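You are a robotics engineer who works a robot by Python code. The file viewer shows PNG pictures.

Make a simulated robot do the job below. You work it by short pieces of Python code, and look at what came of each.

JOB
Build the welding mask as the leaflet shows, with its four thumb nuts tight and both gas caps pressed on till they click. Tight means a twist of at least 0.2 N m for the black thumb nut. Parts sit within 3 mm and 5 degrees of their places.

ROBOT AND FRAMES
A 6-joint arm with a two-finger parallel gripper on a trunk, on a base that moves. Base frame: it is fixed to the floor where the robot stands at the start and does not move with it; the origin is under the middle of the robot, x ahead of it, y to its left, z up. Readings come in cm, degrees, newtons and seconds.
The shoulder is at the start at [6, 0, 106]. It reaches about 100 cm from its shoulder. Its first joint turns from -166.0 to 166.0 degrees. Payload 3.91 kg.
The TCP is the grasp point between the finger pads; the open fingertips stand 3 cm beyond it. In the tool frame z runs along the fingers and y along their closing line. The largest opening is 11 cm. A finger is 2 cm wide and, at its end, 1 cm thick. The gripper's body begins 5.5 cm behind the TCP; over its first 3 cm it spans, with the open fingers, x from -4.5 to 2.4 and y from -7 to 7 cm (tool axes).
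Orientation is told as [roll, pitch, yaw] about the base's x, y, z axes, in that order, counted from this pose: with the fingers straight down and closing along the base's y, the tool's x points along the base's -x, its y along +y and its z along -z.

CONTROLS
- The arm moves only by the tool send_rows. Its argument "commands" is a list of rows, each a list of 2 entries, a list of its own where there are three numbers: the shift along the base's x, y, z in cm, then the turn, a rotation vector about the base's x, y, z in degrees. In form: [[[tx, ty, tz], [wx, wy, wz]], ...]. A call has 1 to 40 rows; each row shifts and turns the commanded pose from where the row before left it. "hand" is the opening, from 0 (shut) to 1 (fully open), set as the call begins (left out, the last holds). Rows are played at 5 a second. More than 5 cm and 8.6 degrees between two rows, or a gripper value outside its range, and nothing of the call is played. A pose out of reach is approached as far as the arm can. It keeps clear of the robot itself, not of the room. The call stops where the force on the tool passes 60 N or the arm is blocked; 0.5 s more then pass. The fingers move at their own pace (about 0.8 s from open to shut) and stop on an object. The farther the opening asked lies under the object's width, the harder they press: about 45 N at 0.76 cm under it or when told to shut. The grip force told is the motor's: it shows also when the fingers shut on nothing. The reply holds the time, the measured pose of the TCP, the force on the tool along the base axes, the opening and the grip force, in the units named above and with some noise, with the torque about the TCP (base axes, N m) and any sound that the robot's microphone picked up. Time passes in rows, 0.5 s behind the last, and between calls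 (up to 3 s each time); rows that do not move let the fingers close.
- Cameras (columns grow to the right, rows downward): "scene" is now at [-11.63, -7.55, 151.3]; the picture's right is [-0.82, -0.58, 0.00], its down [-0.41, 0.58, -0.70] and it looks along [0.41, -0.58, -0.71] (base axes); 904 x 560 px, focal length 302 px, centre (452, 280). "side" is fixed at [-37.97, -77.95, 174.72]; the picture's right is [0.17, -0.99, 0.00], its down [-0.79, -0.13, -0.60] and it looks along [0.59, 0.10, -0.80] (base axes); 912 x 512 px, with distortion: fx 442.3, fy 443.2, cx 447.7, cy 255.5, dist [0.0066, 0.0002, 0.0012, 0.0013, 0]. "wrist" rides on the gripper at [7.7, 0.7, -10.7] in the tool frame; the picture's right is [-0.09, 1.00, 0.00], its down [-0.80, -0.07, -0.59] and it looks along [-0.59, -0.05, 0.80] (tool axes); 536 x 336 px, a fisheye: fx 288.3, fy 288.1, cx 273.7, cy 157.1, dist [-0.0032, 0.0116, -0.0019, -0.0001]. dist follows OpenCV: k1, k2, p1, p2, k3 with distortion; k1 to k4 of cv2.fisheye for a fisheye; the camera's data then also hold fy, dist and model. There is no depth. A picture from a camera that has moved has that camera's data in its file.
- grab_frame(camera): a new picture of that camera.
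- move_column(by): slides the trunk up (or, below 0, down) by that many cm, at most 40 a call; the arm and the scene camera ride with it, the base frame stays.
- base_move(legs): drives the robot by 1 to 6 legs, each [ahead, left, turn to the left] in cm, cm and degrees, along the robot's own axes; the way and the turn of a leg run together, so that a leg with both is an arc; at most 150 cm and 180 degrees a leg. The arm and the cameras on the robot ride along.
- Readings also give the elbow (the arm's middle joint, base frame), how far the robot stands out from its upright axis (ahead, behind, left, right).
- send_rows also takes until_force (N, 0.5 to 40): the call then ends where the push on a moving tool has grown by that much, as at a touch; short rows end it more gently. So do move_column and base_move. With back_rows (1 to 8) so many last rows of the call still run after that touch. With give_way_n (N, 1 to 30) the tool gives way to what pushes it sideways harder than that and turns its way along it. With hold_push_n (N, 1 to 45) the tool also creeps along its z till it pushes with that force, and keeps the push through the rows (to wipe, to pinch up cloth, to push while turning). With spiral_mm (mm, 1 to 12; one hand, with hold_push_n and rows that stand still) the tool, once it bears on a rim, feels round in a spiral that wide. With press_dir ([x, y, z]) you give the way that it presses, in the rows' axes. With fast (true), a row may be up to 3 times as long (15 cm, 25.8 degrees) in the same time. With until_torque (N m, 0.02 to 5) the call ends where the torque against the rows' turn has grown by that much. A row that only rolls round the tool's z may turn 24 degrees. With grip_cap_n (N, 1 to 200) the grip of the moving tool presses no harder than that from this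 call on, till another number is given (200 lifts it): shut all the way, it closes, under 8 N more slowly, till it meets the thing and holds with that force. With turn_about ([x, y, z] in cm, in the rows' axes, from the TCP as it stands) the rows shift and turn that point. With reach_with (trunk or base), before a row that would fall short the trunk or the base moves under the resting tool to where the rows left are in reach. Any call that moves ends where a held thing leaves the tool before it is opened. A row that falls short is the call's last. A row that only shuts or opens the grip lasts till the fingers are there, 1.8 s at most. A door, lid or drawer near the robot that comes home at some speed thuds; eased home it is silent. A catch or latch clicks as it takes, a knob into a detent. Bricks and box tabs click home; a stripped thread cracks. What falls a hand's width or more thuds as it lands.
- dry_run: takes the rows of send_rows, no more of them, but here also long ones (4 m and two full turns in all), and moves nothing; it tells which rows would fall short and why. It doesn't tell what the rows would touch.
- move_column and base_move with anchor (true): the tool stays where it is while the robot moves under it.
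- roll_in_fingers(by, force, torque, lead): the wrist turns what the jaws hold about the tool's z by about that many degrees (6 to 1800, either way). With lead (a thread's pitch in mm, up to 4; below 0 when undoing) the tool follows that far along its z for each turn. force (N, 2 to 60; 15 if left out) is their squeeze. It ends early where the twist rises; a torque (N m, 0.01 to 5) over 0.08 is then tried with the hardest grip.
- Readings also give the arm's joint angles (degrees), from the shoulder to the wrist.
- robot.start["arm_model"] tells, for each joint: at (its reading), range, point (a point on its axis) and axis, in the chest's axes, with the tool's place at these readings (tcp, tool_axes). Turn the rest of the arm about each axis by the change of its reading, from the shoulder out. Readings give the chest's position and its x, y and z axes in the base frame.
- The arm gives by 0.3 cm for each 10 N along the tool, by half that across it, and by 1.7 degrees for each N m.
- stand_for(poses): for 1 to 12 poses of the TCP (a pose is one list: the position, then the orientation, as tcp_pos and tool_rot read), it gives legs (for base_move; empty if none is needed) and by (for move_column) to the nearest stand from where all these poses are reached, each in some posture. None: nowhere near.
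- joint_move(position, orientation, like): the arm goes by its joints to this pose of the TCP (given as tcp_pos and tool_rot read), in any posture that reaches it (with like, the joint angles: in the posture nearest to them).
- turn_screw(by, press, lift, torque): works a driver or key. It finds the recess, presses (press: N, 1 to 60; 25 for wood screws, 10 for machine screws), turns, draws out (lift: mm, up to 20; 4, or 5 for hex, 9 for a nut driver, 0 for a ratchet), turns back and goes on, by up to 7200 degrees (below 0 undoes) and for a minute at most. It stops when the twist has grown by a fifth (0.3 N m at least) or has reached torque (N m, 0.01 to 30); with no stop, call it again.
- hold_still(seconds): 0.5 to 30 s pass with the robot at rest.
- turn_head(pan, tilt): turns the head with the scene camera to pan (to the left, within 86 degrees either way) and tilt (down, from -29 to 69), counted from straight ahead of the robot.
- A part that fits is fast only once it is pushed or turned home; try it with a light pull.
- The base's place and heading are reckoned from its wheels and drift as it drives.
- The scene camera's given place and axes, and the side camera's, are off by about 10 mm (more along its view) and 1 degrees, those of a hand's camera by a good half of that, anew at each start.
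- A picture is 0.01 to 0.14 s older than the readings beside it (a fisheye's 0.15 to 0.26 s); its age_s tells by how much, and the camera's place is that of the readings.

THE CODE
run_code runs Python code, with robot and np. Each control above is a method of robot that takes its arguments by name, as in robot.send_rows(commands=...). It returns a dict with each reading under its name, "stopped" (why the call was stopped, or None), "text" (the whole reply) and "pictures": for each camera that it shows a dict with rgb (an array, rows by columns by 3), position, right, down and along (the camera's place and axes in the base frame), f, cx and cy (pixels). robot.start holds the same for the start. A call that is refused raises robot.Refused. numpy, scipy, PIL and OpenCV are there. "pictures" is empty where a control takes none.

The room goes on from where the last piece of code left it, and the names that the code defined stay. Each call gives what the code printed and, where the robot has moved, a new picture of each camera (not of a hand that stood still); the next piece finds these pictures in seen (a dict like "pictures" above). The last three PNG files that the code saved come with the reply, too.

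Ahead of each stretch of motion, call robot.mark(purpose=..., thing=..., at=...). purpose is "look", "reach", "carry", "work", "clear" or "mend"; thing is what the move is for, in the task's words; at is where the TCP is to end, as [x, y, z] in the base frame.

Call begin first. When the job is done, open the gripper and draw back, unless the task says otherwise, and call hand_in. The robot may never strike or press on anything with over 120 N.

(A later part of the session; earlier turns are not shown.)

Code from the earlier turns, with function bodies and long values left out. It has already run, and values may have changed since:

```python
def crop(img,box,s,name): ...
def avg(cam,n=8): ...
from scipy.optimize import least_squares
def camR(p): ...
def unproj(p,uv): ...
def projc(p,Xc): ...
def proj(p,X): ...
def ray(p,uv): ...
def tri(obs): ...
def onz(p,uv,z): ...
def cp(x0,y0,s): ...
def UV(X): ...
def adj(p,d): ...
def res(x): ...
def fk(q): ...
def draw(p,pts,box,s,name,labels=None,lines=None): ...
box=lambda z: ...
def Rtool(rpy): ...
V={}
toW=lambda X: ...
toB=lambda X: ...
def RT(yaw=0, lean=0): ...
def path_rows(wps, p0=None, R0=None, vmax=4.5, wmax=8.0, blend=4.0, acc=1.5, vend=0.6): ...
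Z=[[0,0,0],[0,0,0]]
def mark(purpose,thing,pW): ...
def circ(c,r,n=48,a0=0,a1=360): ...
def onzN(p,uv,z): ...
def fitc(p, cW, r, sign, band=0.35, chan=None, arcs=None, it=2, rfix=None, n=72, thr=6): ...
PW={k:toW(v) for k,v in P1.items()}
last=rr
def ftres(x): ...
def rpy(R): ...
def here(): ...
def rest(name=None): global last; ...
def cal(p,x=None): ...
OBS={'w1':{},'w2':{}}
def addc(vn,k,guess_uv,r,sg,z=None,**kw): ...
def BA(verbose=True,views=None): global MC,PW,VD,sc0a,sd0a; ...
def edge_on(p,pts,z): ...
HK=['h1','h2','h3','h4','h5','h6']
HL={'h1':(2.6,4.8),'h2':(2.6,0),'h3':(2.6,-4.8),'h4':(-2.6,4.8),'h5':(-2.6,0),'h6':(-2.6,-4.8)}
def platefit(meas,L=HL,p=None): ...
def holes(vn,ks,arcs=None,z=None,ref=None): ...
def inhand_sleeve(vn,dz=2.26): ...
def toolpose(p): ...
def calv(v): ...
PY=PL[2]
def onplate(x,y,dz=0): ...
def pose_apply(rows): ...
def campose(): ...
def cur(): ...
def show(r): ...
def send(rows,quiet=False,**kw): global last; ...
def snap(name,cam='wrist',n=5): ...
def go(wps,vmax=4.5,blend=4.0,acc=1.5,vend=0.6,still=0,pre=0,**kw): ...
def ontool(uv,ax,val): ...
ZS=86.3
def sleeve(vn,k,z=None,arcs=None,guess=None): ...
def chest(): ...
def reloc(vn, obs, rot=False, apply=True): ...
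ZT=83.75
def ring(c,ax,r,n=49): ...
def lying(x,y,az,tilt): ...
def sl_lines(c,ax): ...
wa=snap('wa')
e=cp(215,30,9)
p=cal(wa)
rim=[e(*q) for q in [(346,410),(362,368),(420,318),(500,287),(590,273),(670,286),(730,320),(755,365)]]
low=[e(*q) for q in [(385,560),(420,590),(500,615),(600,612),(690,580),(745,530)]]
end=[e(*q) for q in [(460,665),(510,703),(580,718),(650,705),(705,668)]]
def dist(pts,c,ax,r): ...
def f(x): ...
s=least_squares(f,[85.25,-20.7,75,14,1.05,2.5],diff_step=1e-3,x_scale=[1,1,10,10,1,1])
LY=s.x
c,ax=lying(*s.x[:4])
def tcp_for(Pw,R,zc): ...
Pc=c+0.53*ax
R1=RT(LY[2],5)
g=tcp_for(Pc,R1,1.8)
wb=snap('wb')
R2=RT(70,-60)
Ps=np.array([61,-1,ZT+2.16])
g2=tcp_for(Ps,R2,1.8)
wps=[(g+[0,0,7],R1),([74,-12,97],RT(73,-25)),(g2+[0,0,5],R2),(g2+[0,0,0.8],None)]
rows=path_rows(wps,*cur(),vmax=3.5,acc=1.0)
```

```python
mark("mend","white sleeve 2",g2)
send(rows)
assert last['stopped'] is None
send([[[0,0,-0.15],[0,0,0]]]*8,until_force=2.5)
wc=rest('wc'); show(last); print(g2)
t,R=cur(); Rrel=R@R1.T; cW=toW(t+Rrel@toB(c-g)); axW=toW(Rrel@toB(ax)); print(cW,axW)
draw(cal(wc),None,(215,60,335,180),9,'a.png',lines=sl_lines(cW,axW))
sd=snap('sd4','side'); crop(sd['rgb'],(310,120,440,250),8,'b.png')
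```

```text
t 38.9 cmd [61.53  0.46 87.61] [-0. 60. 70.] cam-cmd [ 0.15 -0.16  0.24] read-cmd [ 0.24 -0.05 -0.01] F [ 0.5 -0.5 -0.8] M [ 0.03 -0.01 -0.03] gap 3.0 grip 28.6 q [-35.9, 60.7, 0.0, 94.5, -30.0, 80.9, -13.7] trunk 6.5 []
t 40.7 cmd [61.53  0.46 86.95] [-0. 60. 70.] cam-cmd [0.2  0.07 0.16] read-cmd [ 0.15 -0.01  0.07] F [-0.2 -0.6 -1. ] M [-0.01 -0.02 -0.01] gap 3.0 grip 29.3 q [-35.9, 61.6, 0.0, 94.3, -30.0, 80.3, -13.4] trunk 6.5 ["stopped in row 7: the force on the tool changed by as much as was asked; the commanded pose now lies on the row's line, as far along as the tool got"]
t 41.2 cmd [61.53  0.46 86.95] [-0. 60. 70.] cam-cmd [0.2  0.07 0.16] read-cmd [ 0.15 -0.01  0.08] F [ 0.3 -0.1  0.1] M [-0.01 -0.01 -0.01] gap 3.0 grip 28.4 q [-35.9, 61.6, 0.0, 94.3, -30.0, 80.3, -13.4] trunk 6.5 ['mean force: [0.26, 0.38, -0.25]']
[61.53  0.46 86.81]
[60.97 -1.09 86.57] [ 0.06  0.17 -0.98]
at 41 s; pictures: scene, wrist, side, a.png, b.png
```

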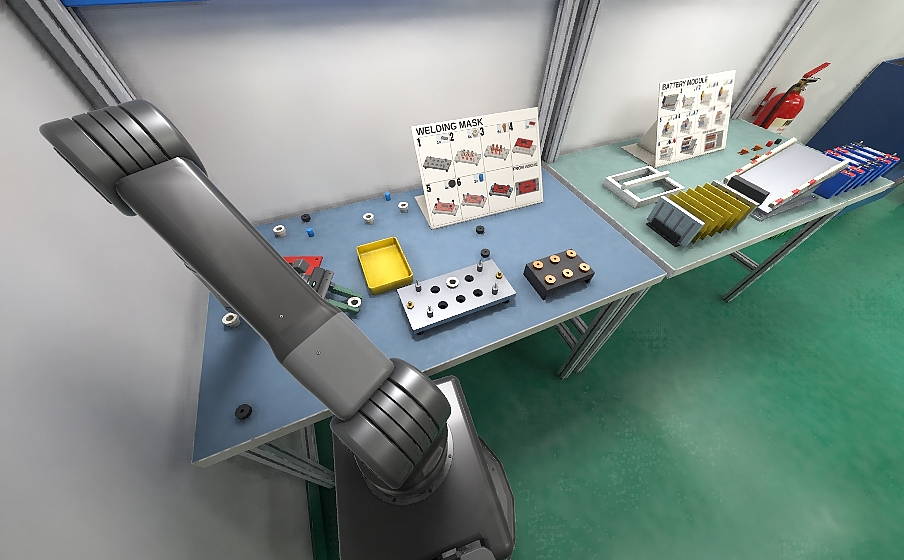

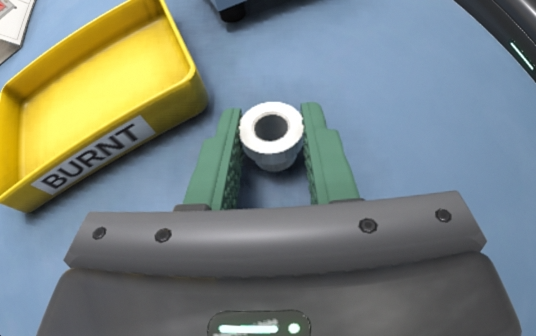

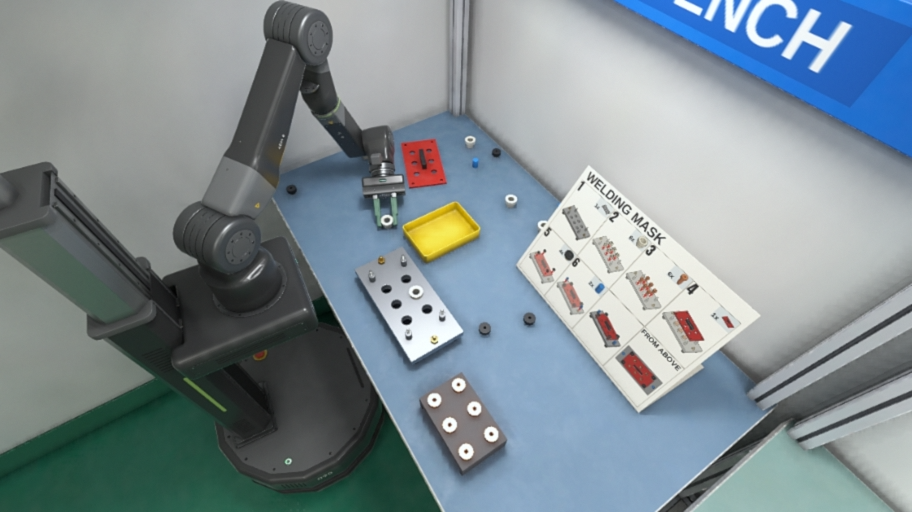

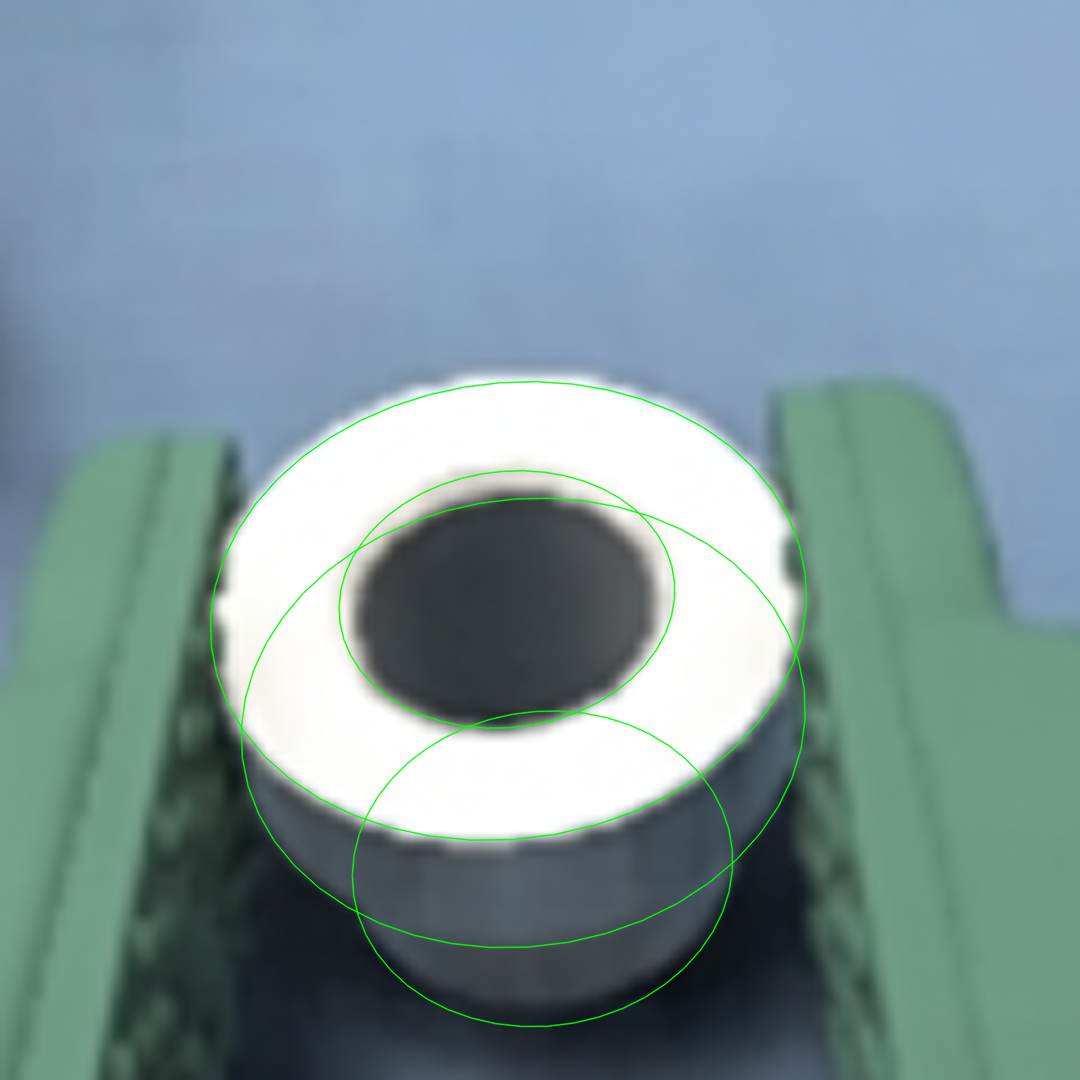

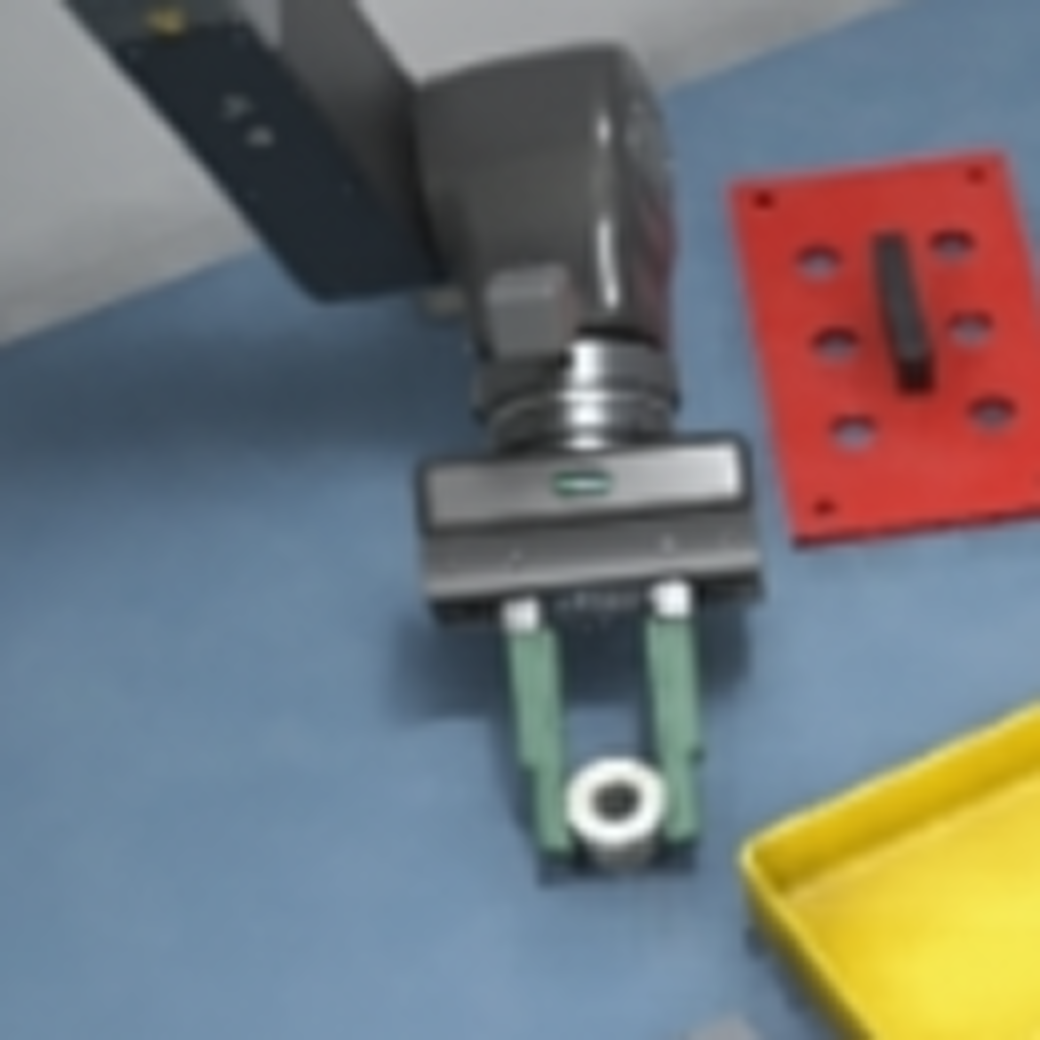

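```python
send([Z],hand=0.43,quiet=True)
t=here(); sp=np.array([61.1,-0.65,ZS])
mark("mend","white sleeve 2",[sp[0],sp[1],88.3])
go([(t+[0,0,4.5],RT(70,-55)),([sp[0],sp[1],93.5],RT(PY,0))],still=2,blend=2)
wd=snap('wd'); PW['sX']=sp; f=sleeve('wd','sX')
crop(wd['rgb'],(0,0,400,220),3,'a.png')
```

```text
t 45.7 cmd [61.1  -0.65 93.5 ] [0.   0.   5.38] cam-cmd [ 0.19 -0.14 -0.08] read-cmd [ 0.23 -0.21 -0.1 ] F [-0.56 -0.08  0.8 ] M [0.01 0.   0.02] gap 4.72 grip 0.0 q [-19.4, 31.2, 0.0, 110.7, 0.3, 38.0, 13.4] trunk 6.5 ['mean force: [-0.17, 0.02, 0.03]']
  sX [61.26 -0.35 86.3 ] r 1.605 rms 0.008 n 72 by size [61.24 -0.35 86.36]
at 46 s; pictures: scene, wrist, side, a.png
```

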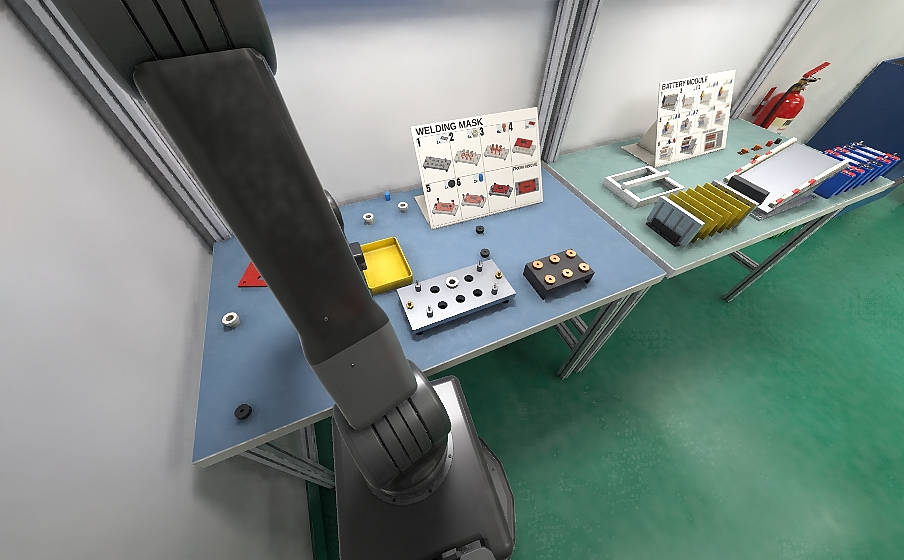

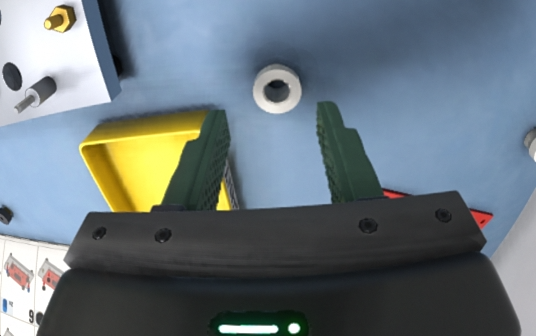

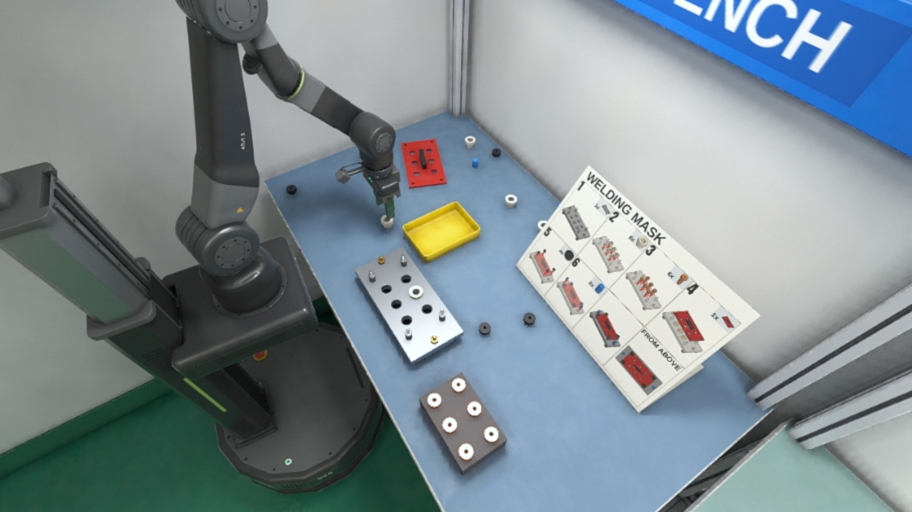

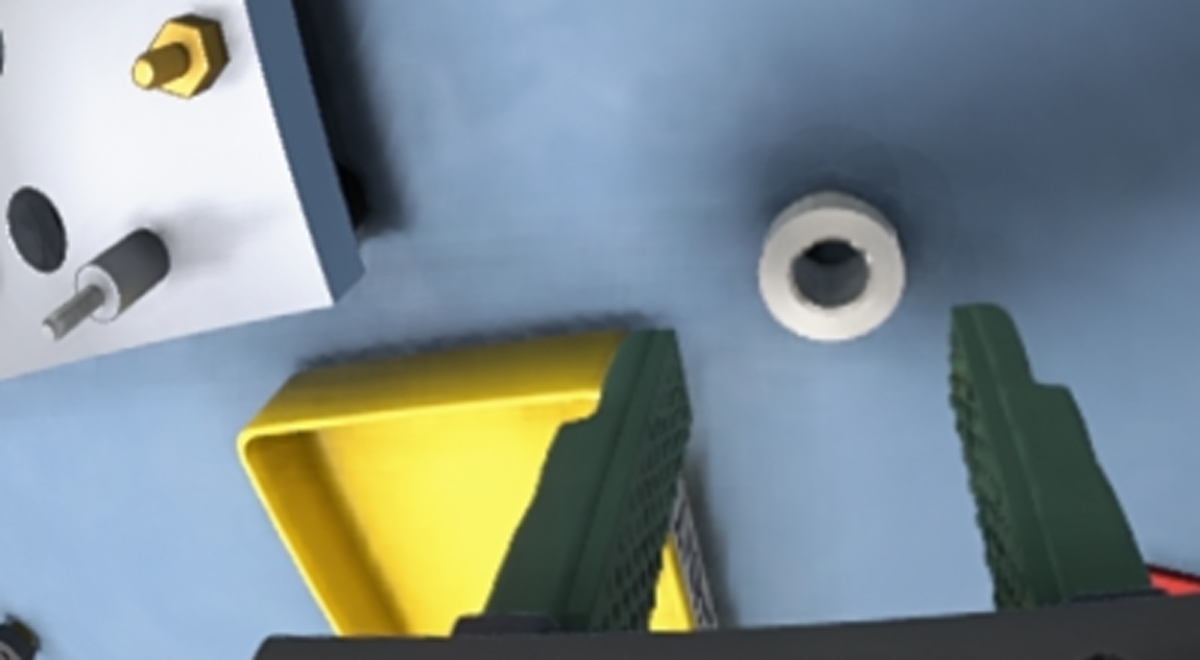

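```python
g=np.array([61.25,-0.35,88.1])
go([(g+[0,0,2],None),(g,None)],vmax=2.0,acc=1.0,vend=0.4,blend=1,quiet=True)
send([Z,Z,Z],hand=0.0,grip_cap_n=32)
we=snap('we'); f=inhand_sleeve('we',dz=1.8)
assert 2.95<last['finger_gap']<3.25
h=onplate(2.6,4.8)
mark("carry","white sleeve 2",[h[0],h[1],90.6])
go([([g[0],g[1],97.5],None),([h[0],h[1],97.5],None),([h[0],h[1],92.8],None)],still=2,blend=2.5,vmax=3.5,acc=0.9)
wf=snap('wf')
m=holes('wf',['h3','h4','h5','h6']); print({k:m[k]-PW[k] for k in m})
crop(wf['rgb'],(130,0,410,170),5,'a.png')
```

```text
t 49.4 cmd [61.25 -0.35 88.1 ] [0.   0.   5.38] cam-cmd [ 0.07 -0.06 -0.05] read-cmd [ 0.16  0.04 -0.01] F [-0.51 -0.86 -0.1 ] M [ 0.02  0.01 -0.01] gap 3.05 grip 25.2 q [-20.1, 39.2, 0.0, 111.8, -0.3, 29.0, 14.6] trunk 6.5 ['mean force: [-0.09, -0.21, 0.08]']
  sleeve rel TCP [ 0.15 -0.02 -1.8 ] r 1.607 rms 0.010 n 38
t 53.1 cmd [ 58.02 -21.18  92.8 ] [0.   0.   5.38] cam-cmd [ 0.2  -0.16 -0.03] read-cmd [ 0.2  -0.24 -0.07] F [ 0.18 -0.26 -0.3 ] M [-0.    0.01  0.03] gap 3.05 grip 25.4 q [13.2, 31.8, 0.0, 111.6, -0.1, 36.4, -18.9] trunk 6.5 ['mean force: [0.06, 0.33, -0.48]']
  h3 [ 58.84 -30.48  87.61] r 1.230 rms 0.007 n 72
  h4 [ 52.69 -21.35  87.61] r 1.249 rms 0.004 n 47
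  h5 [ 53.16 -26.17  87.61] r 1.244 rms 0.004 n 63
  h6 [ 53.63 -30.99  87.61] r 1.238 rms 0.004 n 72
{'h3': array([-0.07,  0.25,  0.  ]), 'h4': array([-0.16,  0.33,  0.  ]), 'h5': array([-0.14,  0.28,  0.  ]), 'h6': array([-0.12,  0.22,  0.  ])}
at 53 s; pictures: scene, wrist, side, a.png
```

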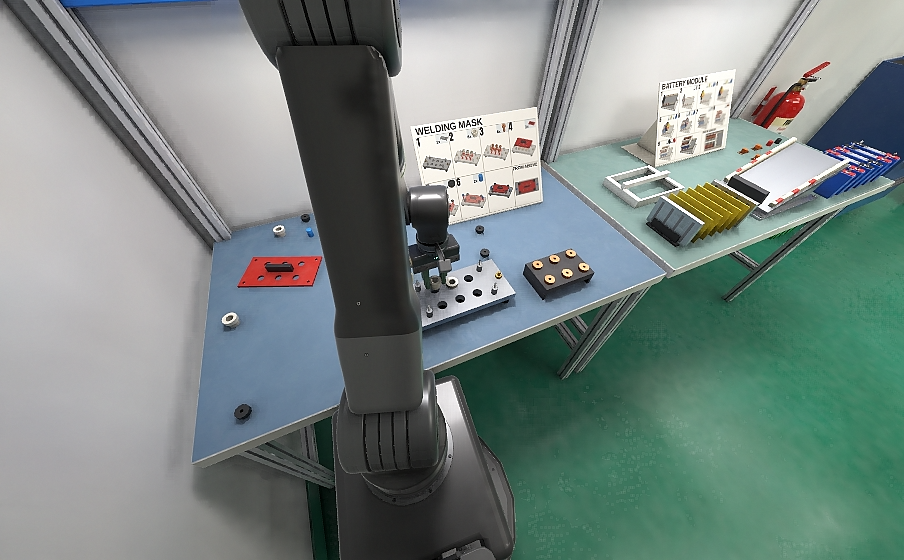

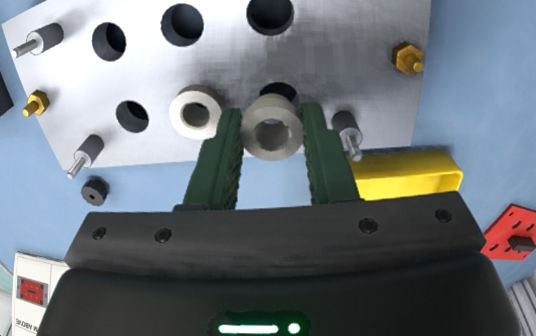

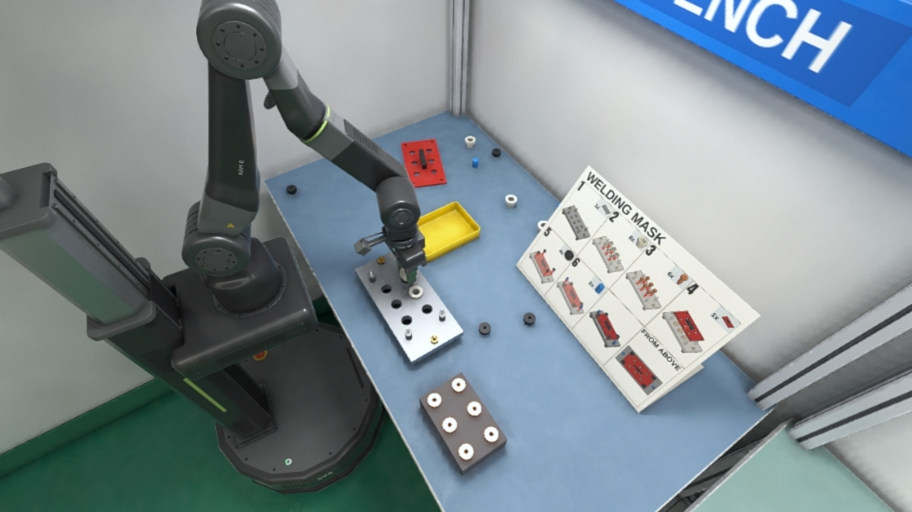

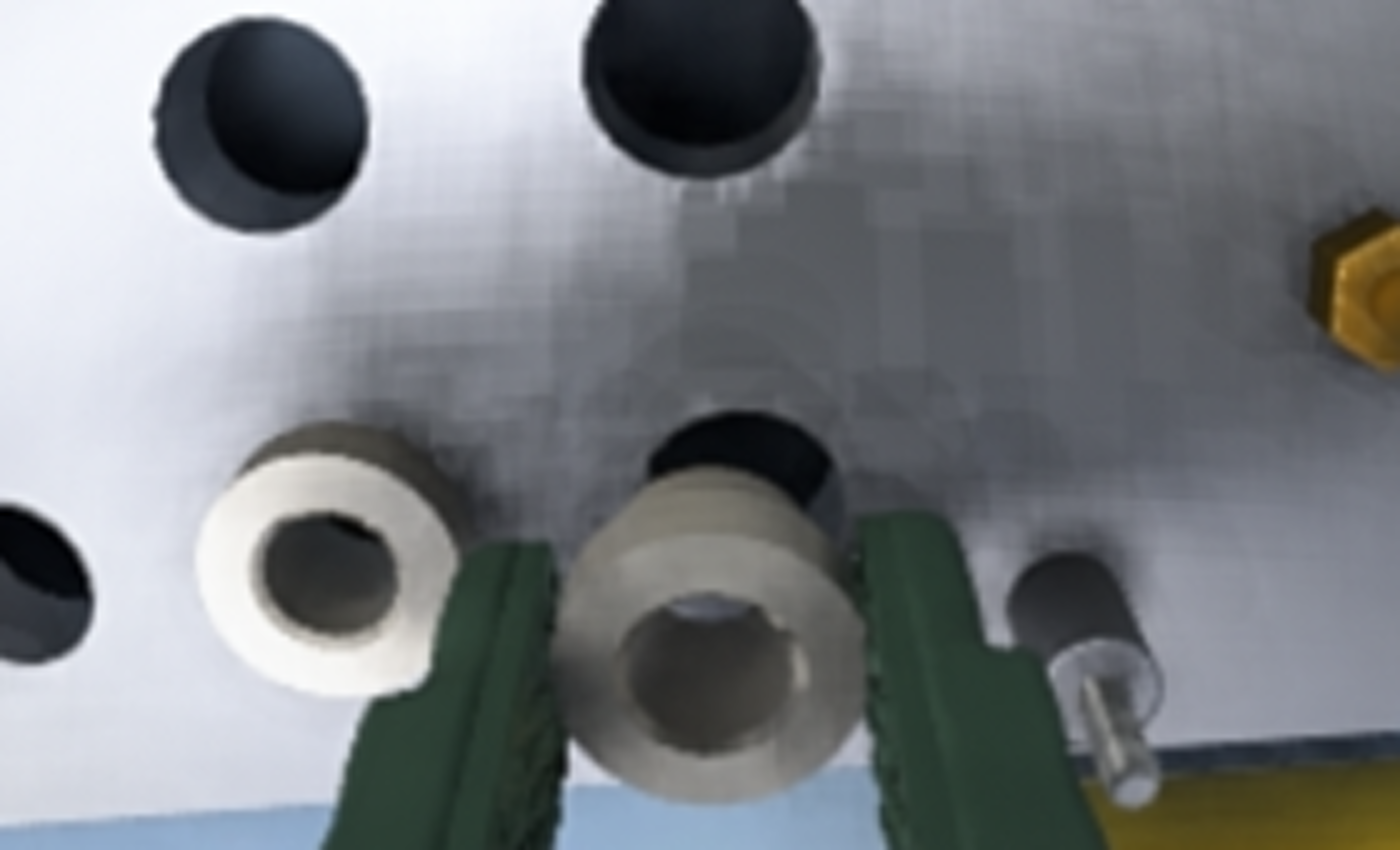

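```python
for k in HK: PW[k]=onplate(*HL[k])
def relh(vn,ks,arcs=None,rot=True):
    m=holes(vn,ks,arcs); o={k:OBS[vn][k] for k in m}; x=reloc(vn,o,rot=rot); return x
def inhand2(vn,dz):
    p=cal(V[vn]); t,R=toolpose(V[vn]); t=toW(t); y=rpy(R)[2]
    f=fitc(p,t-[0,0,dz],1.6,1,chan=[1,0,-0.5],arcs=[(y-55,y+55),(y+140,y+220)],band=0.3,thr=3,it=3)
    o=toW(p['position']); c2=o+(f['c']-o)*1.6/f['r']
    print('  in hand',f['c']-t,'by size',c2-t,'r %.3f rms %.3f n %d'%(f['r'],f['rms'],f['n'])); return f['c']-t,c2-t
relh('wf',['h3','h4','h5','h6']); print(here())
off=np.array([0.12,-0.02,0])
go([([h[0]-off[0],h[1]-off[1],92.25],RT(PY))],vmax=0.5,acc=0.4,vend=0.3,still=2)
wg=snap('wg'); relh('wg',['h3','h4','h5','h6']); print('miss',here()+off-h)
t=here()+off
draw(cal(wg),None,(200,50,350,190),8,'a.png',lines=[toB(circ(t-[0,0,1.75],1.6)),toB(circ(t-[0,0,4.25],1.17,a0=100,a1=260)),toB(circ(h,1.23,a0=100,a1=260))])
```

```text
h3 [ 58.84 -30.48  87.61] r 1.230 rms 0.007 n 72
  h4 [ 52.69 -21.35  87.61] r 1.249 rms 0.004 n 47
  h5 [ 53.16 -26.17  87.61] r 1.244 rms 0.004 n 63
  h6 [ 53.63 -30.99  87.61] r 1.238 rms 0.004 n 72
  reloc [ 0.17 -0.34 -0.13] [ 0.02 -0.01 -0.14] res 0.10362186735054024
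[ 58.19 -21.51  92.67]
t 54.0 cmd [ 57.9  -21.16  92.25] [0.   0.   5.38] cam-cmd [-0.06  0.12  0.11] read-cmd [0.05 0.07 0.06] F [ 0.01  0.86 -0.3 ] M [0.01 0.02 0.  ] gap 3.05 grip 25.2 q [12.7, 32.3, 0.0, 112.3, -0.1, 35.2, -18.4] trunk 6.5 ['mean force: [0.5, -0.22, 0.04]']
  h3 [ 58.86 -30.92  87.61] r 1.224 rms 0.007 n 72
  h4 [ 52.74 -21.84  87.61] r 1.242 rms 0.004 n 51
  h5 [ 53.2  -26.63  87.61] r 1.237 rms 0.004 n 72
  h6 [ 53.67 -31.43  87.61] r 1.229 rms 0.005 n 72
  reloc [ 0.11  0.16 -0.04] [ 0.03 -0.01 -0.13] res 0.0957356417715971
miss [0.11 0.16 4.6 ]
at 54 s; pictures: scene, wrist, side, a.png
```

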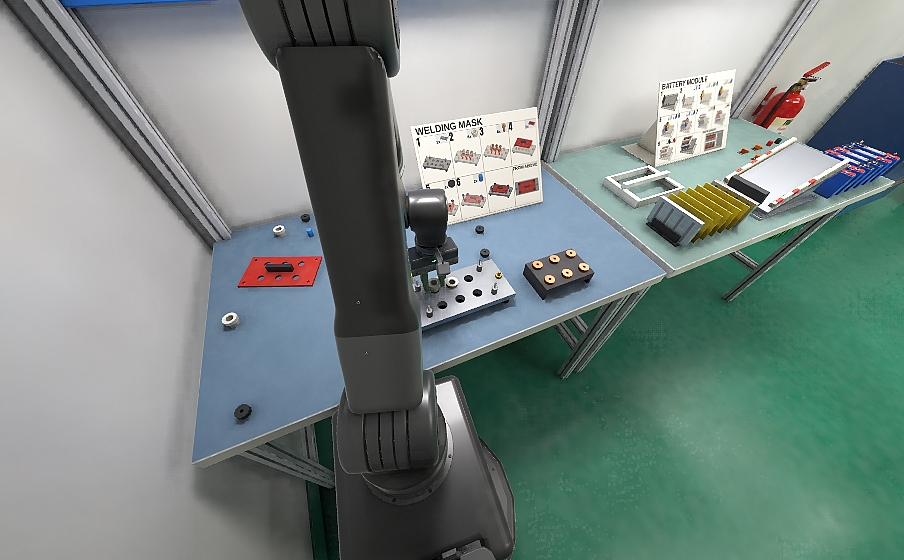

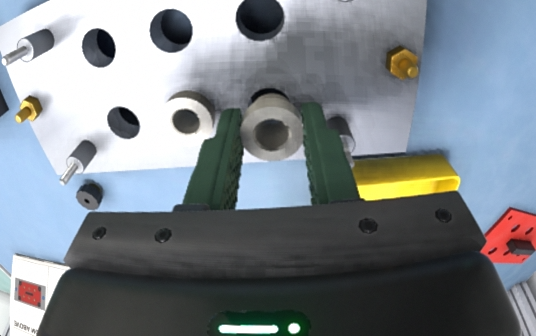

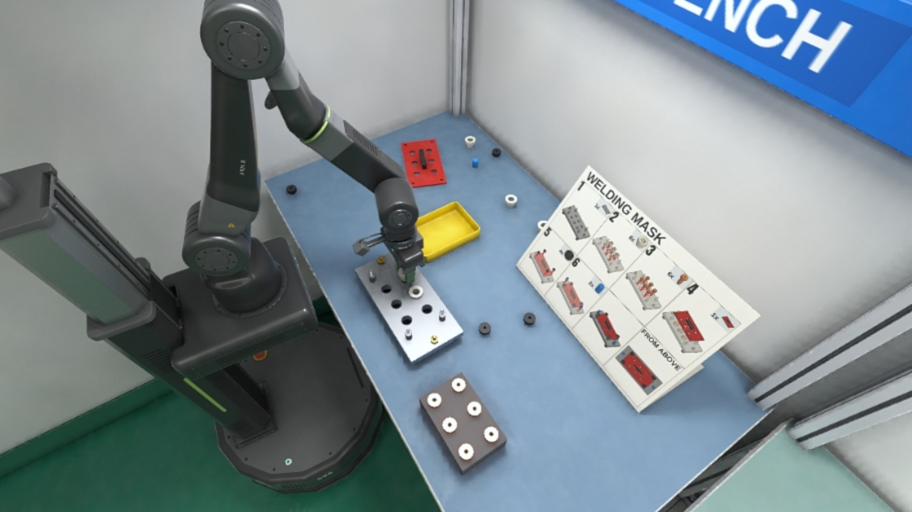

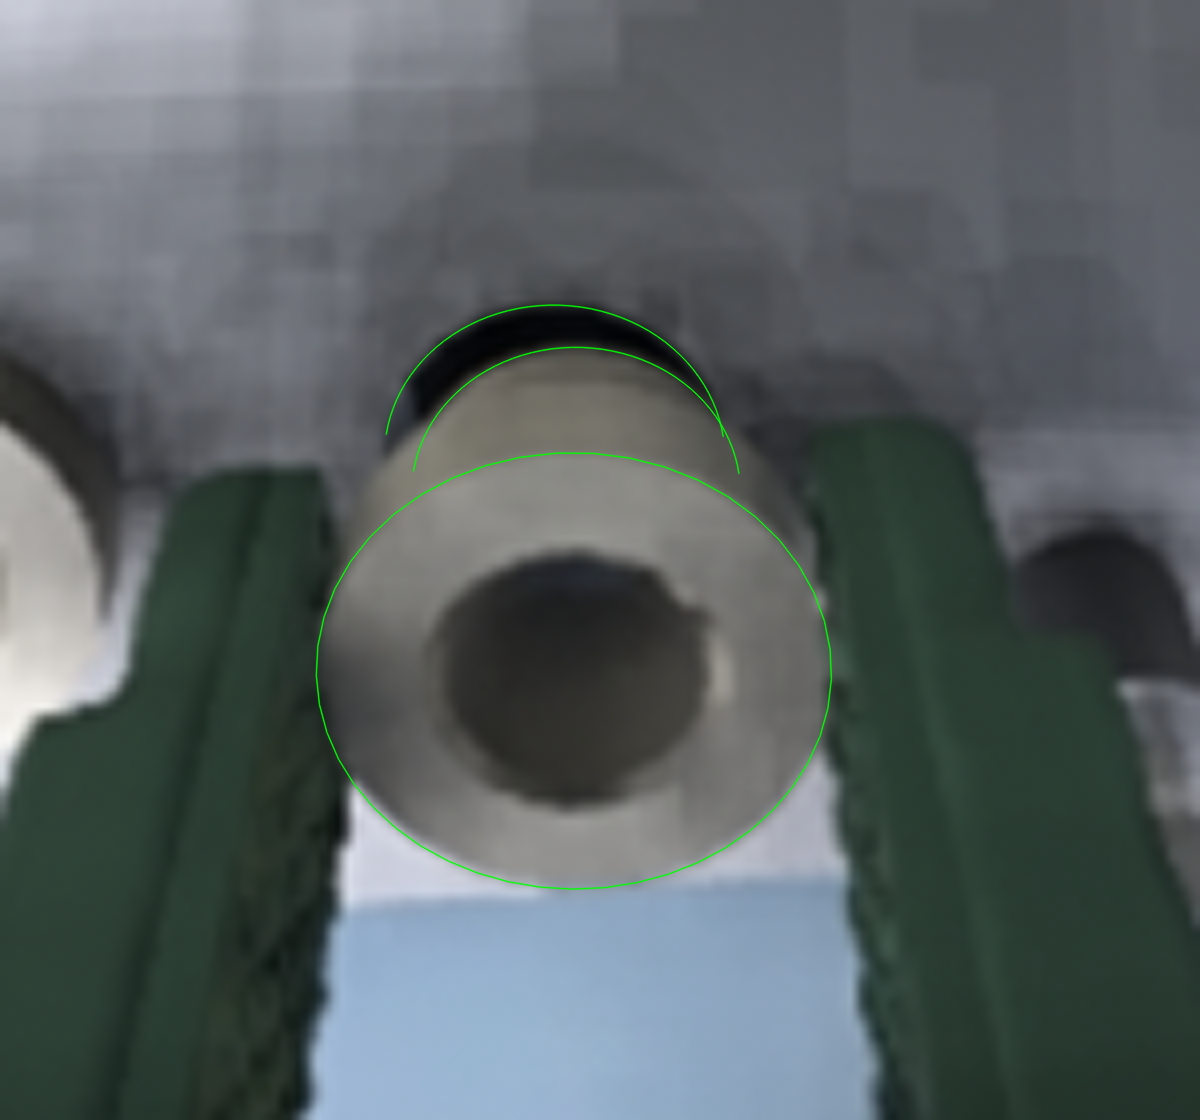

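```python
import io,contextlib
def quiet(fn,*a,**k):
    with contextlib.redirect_stdout(io.StringIO()): return fn(*a,**k)
def vispose(vn,ks,arcs=None):
    m=quiet(holes,vn,ks,arcs); o={k:OBS[vn][k] for k in m}; x=quiet(reloc,vn,o,rot=True,apply=False); return toW(V[vn]['cmd'][0]+x[:3]),toW(x[3:])
for i in range(4):
    rest('tmp'); print(last['time'],'vis',*vispose('tmp',['h3','h4','h5','h6']),'cam',toW(campose()[0]),rpy(campose()[1]),'read',toW(last['tcp_pos']),last['joint angles'],last['chest position'],last['chest axes'][2])
del OBS['tmp']
```

```text
54.5 vis [ 57.96 -21.05  92.21] [ 0.01 -0.03 -0.02] cam [ 57.85 -21.05  92.37] [-0.17 -0.09  5.06] read [ 57.96 -21.09  92.33] [12.7, 32.3, 0.0, 112.3, -0.1, 35.2, -18.4] [5.97, -18.98, 105.91] [0.0001, -0.0009, 1.0]
55.0 vis [ 57.98 -21.06  92.21] [ 0.01 -0.02 -0.03] cam [ 57.86 -21.04  92.37] [-0.17 -0.09  5.06] read [ 57.96 -21.09  92.33] [12.7, 32.3, 0.0, 112.3, -0.1, 35.2, -18.4] [5.97, -18.98, 105.91] [0.0001, -0.0009, 1.0]
55.5 vis [ 57.98 -21.06  92.21] [ 0.01 -0.02 -0.03] cam [ 57.86 -21.04  92.37] [-0.17 -0.09  5.06] read [ 57.96 -21.09  92.33] [12.7, 32.3, 0.0, 112.3, -0.1, 35.2, -18.4] [5.97, -18.98, 105.91] [0.0001, -0.0009, 1.0]
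56.0 vis [ 57.98 -21.06  92.21] [ 0.01 -0.01 -0.02] cam [ 57.86 -21.04  92.37] [-0.17 -0.09  5.06] read [ 57.96 -21.09  92.33] [12.7, 32.3, 0.0, 112.3, -0.1, 35.2, -18.4] [5.97, -18.98, 105.91] [0.0001, -0.0009, 1.0]
at 56 s; pictures: scene, wrist, side
```

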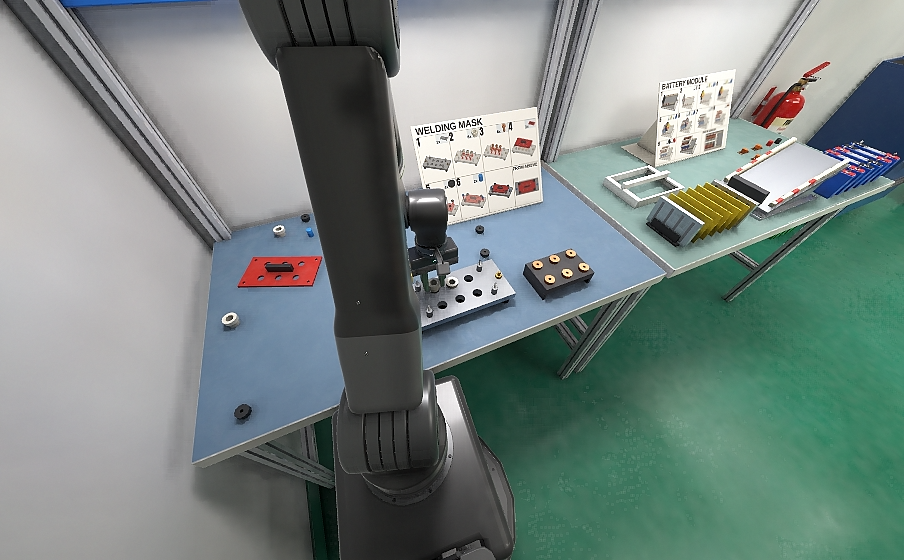

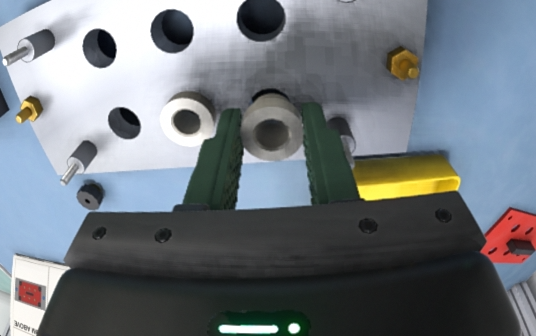

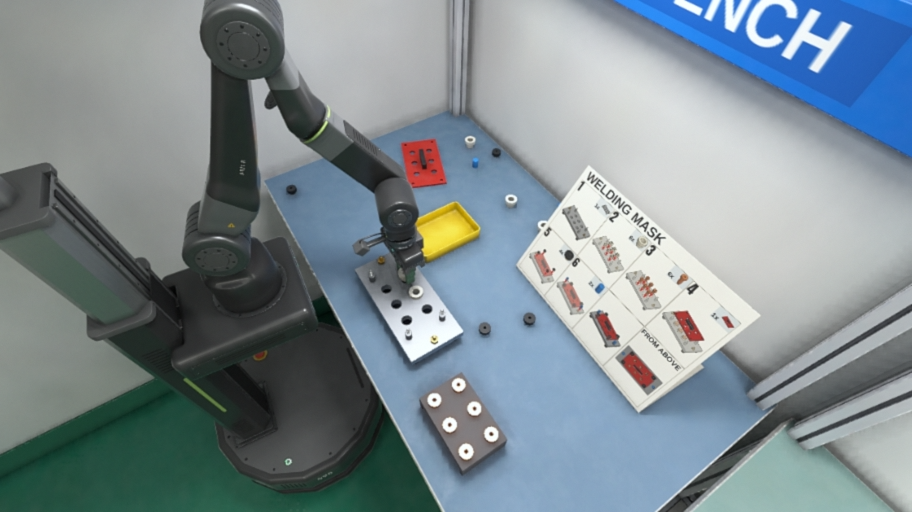

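```python
rest('wg'); quiet(relh,'wg',['h3','h4','h5','h6'])
def lower(dxy,depth,force,step=0.25,first=2):
    n=int(round(depth/step)); rows=[]
    for i in range(n):
        d=np.array([dxy[0],dxy[1],0])/first if i<first else np.zeros(3)
        rows.append([(toB(d)+[0,0,-step*(0.5 if i<first else 1)]).tolist(),[0,0,0]])
    return send(rows,until_force=force)
d=h-off-here(); print(d)
lower(d*0.85,2.4,6)
wh=rest('wh'); show(last); print(vispose('wh',['h3','h4','h5','h6']))
crop(wh['rgb'],(130,0,410,170),5,'a.png')
```

```text
[-0.08 -0.1  -4.61]
t 58.7 cmd [ 57.91 -21.14  90.99] [ 0.04 -0.03  5.22] cam-cmd [-0.08 -0.02  0.24] read-cmd [0.07 0.09 0.04] F [-0.4  -2.56  0.3 ] M [-0.08 -0.   -0.02] gap 3.05 grip 25.7 q [12.7, 34.0, 0.0, 112.8, -0.4, 33.0, -18.0] trunk 6.5 ["stopped in row 8: the force on the tool changed by as much as was asked; the commanded pose now lies on the row's line, as far along as the tool got"]
t 59.2 cmd [ 57.91 -21.14  90.99] [ 0.04 -0.03  5.22] cam-cmd [-0.08 -0.02  0.24] read-cmd [0.07 0.09 0.04] F [ 0.63 -3.69 -0.1 ] M [-0.11 -0.01 -0.03] gap 3.05 grip 25.7 q [12.7, 34.0, 0.0, 112.8, -0.4, 33.0, -18.0] trunk 6.5 ['mean force: [-3.26, -1.97, -0.04]']
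(array([ 57.91, -21.11,  91.03]), array([ 0.  , -0.02, -0.05]))
at 59 s; pictures: scene, wrist, side, a.png
```

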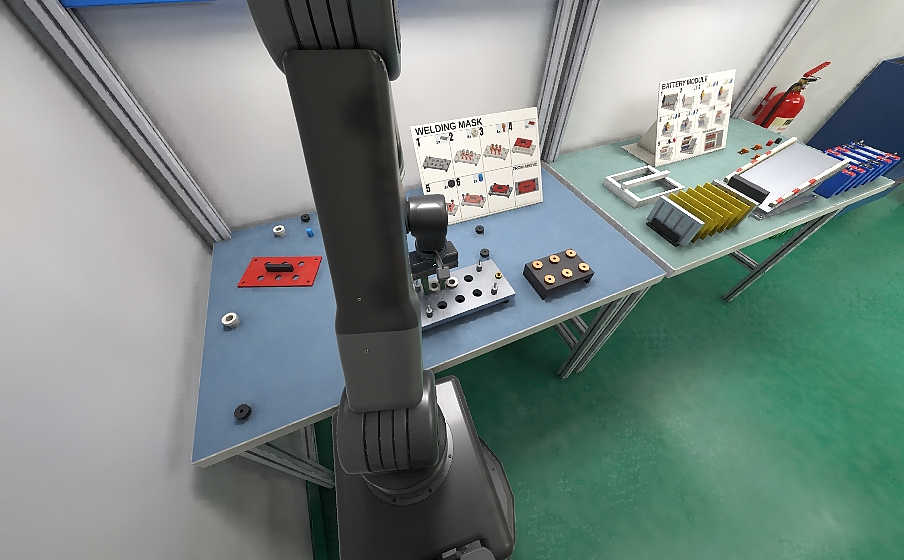

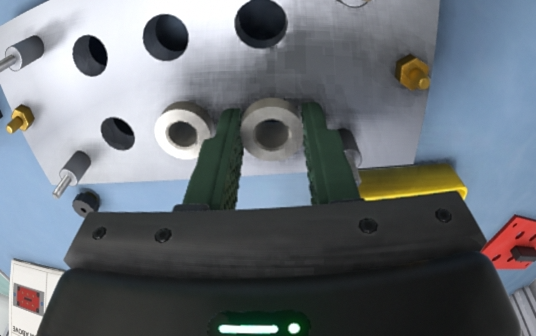

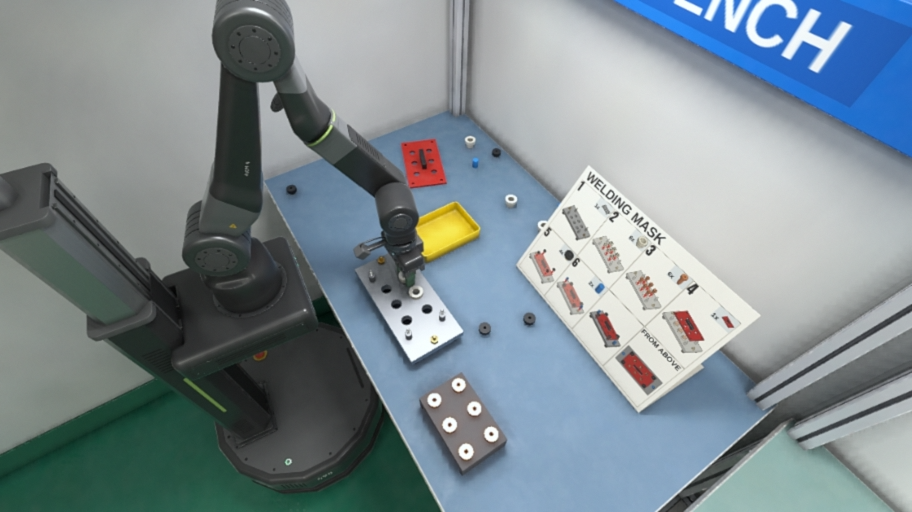

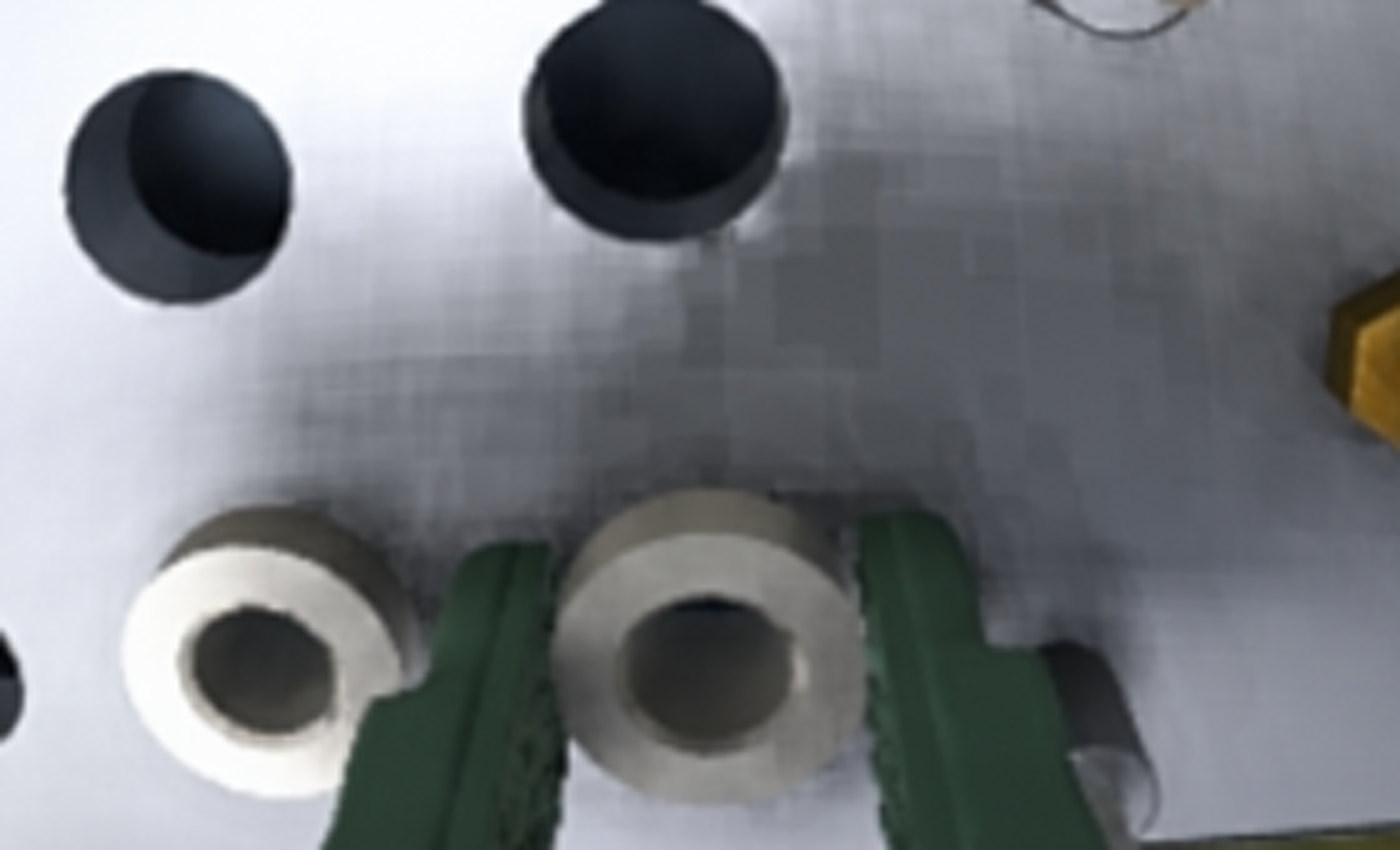

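```python
quiet(relh,'wh',['h3','h4','h5','h6'])
lower([0,-0.06],1.0,8,step=0.2,first=1)
wi=rest('wi'); show(last); print(vispose('wi',['h3','h4','h5','h6']))
f=fitc(cal(wi),onplate(2.6,0,1.07),1.6,1,arcs=[(150,380)]); print(f['c'],f['r'],onplate(2.6,0,1.07))
crop(wi['rgb'],(130,0,410,170),5,'a.png')
```

```text
t 60.4 cmd [ 57.91 -21.12  91.01] [ 0.04 -0.04  5.17] cam-cmd [-0.11  0.02  0.15] read-cmd [0.03 0.04 0.01] F [0.48 0.14 0.2 ] M [ 0.01 -0.04 -0.01] gap 3.05 grip 25.7 q [12.8, 34.0, 0.0, 112.8, -0.2, 33.0, -18.5] trunk 6.5 ["stopped in row 4: the force on the tool changed by as much as was asked; the commanded pose now lies on the row's line, as far along as the tool got"]
t 61.0 cmd [ 57.91 -21.12  91.01] [ 0.04 -0.04  5.17] cam-cmd [-0.11  0.02  0.16] read-cmd [0.03 0.04 0.02] F [ 0.92  0.57 -0.3 ] M [-0.01 -0.05  0.  ] gap 3.05 grip 25.3 q [12.9, 34.0, 0.0, 112.8, -0.1, 33.0, -18.5] trunk 6.5 ['mean force: [0.02, -0.75, -0.81]']
(array([ 57.87, -21.13,  90.99]), array([-0.  , -0.02,  0.04]))
[ 58.45 -25.95  88.68] 1.6062978437514261 [ 58.47 -25.96  88.68]
at 61 s; pictures: scene, wrist, side, a.png
```

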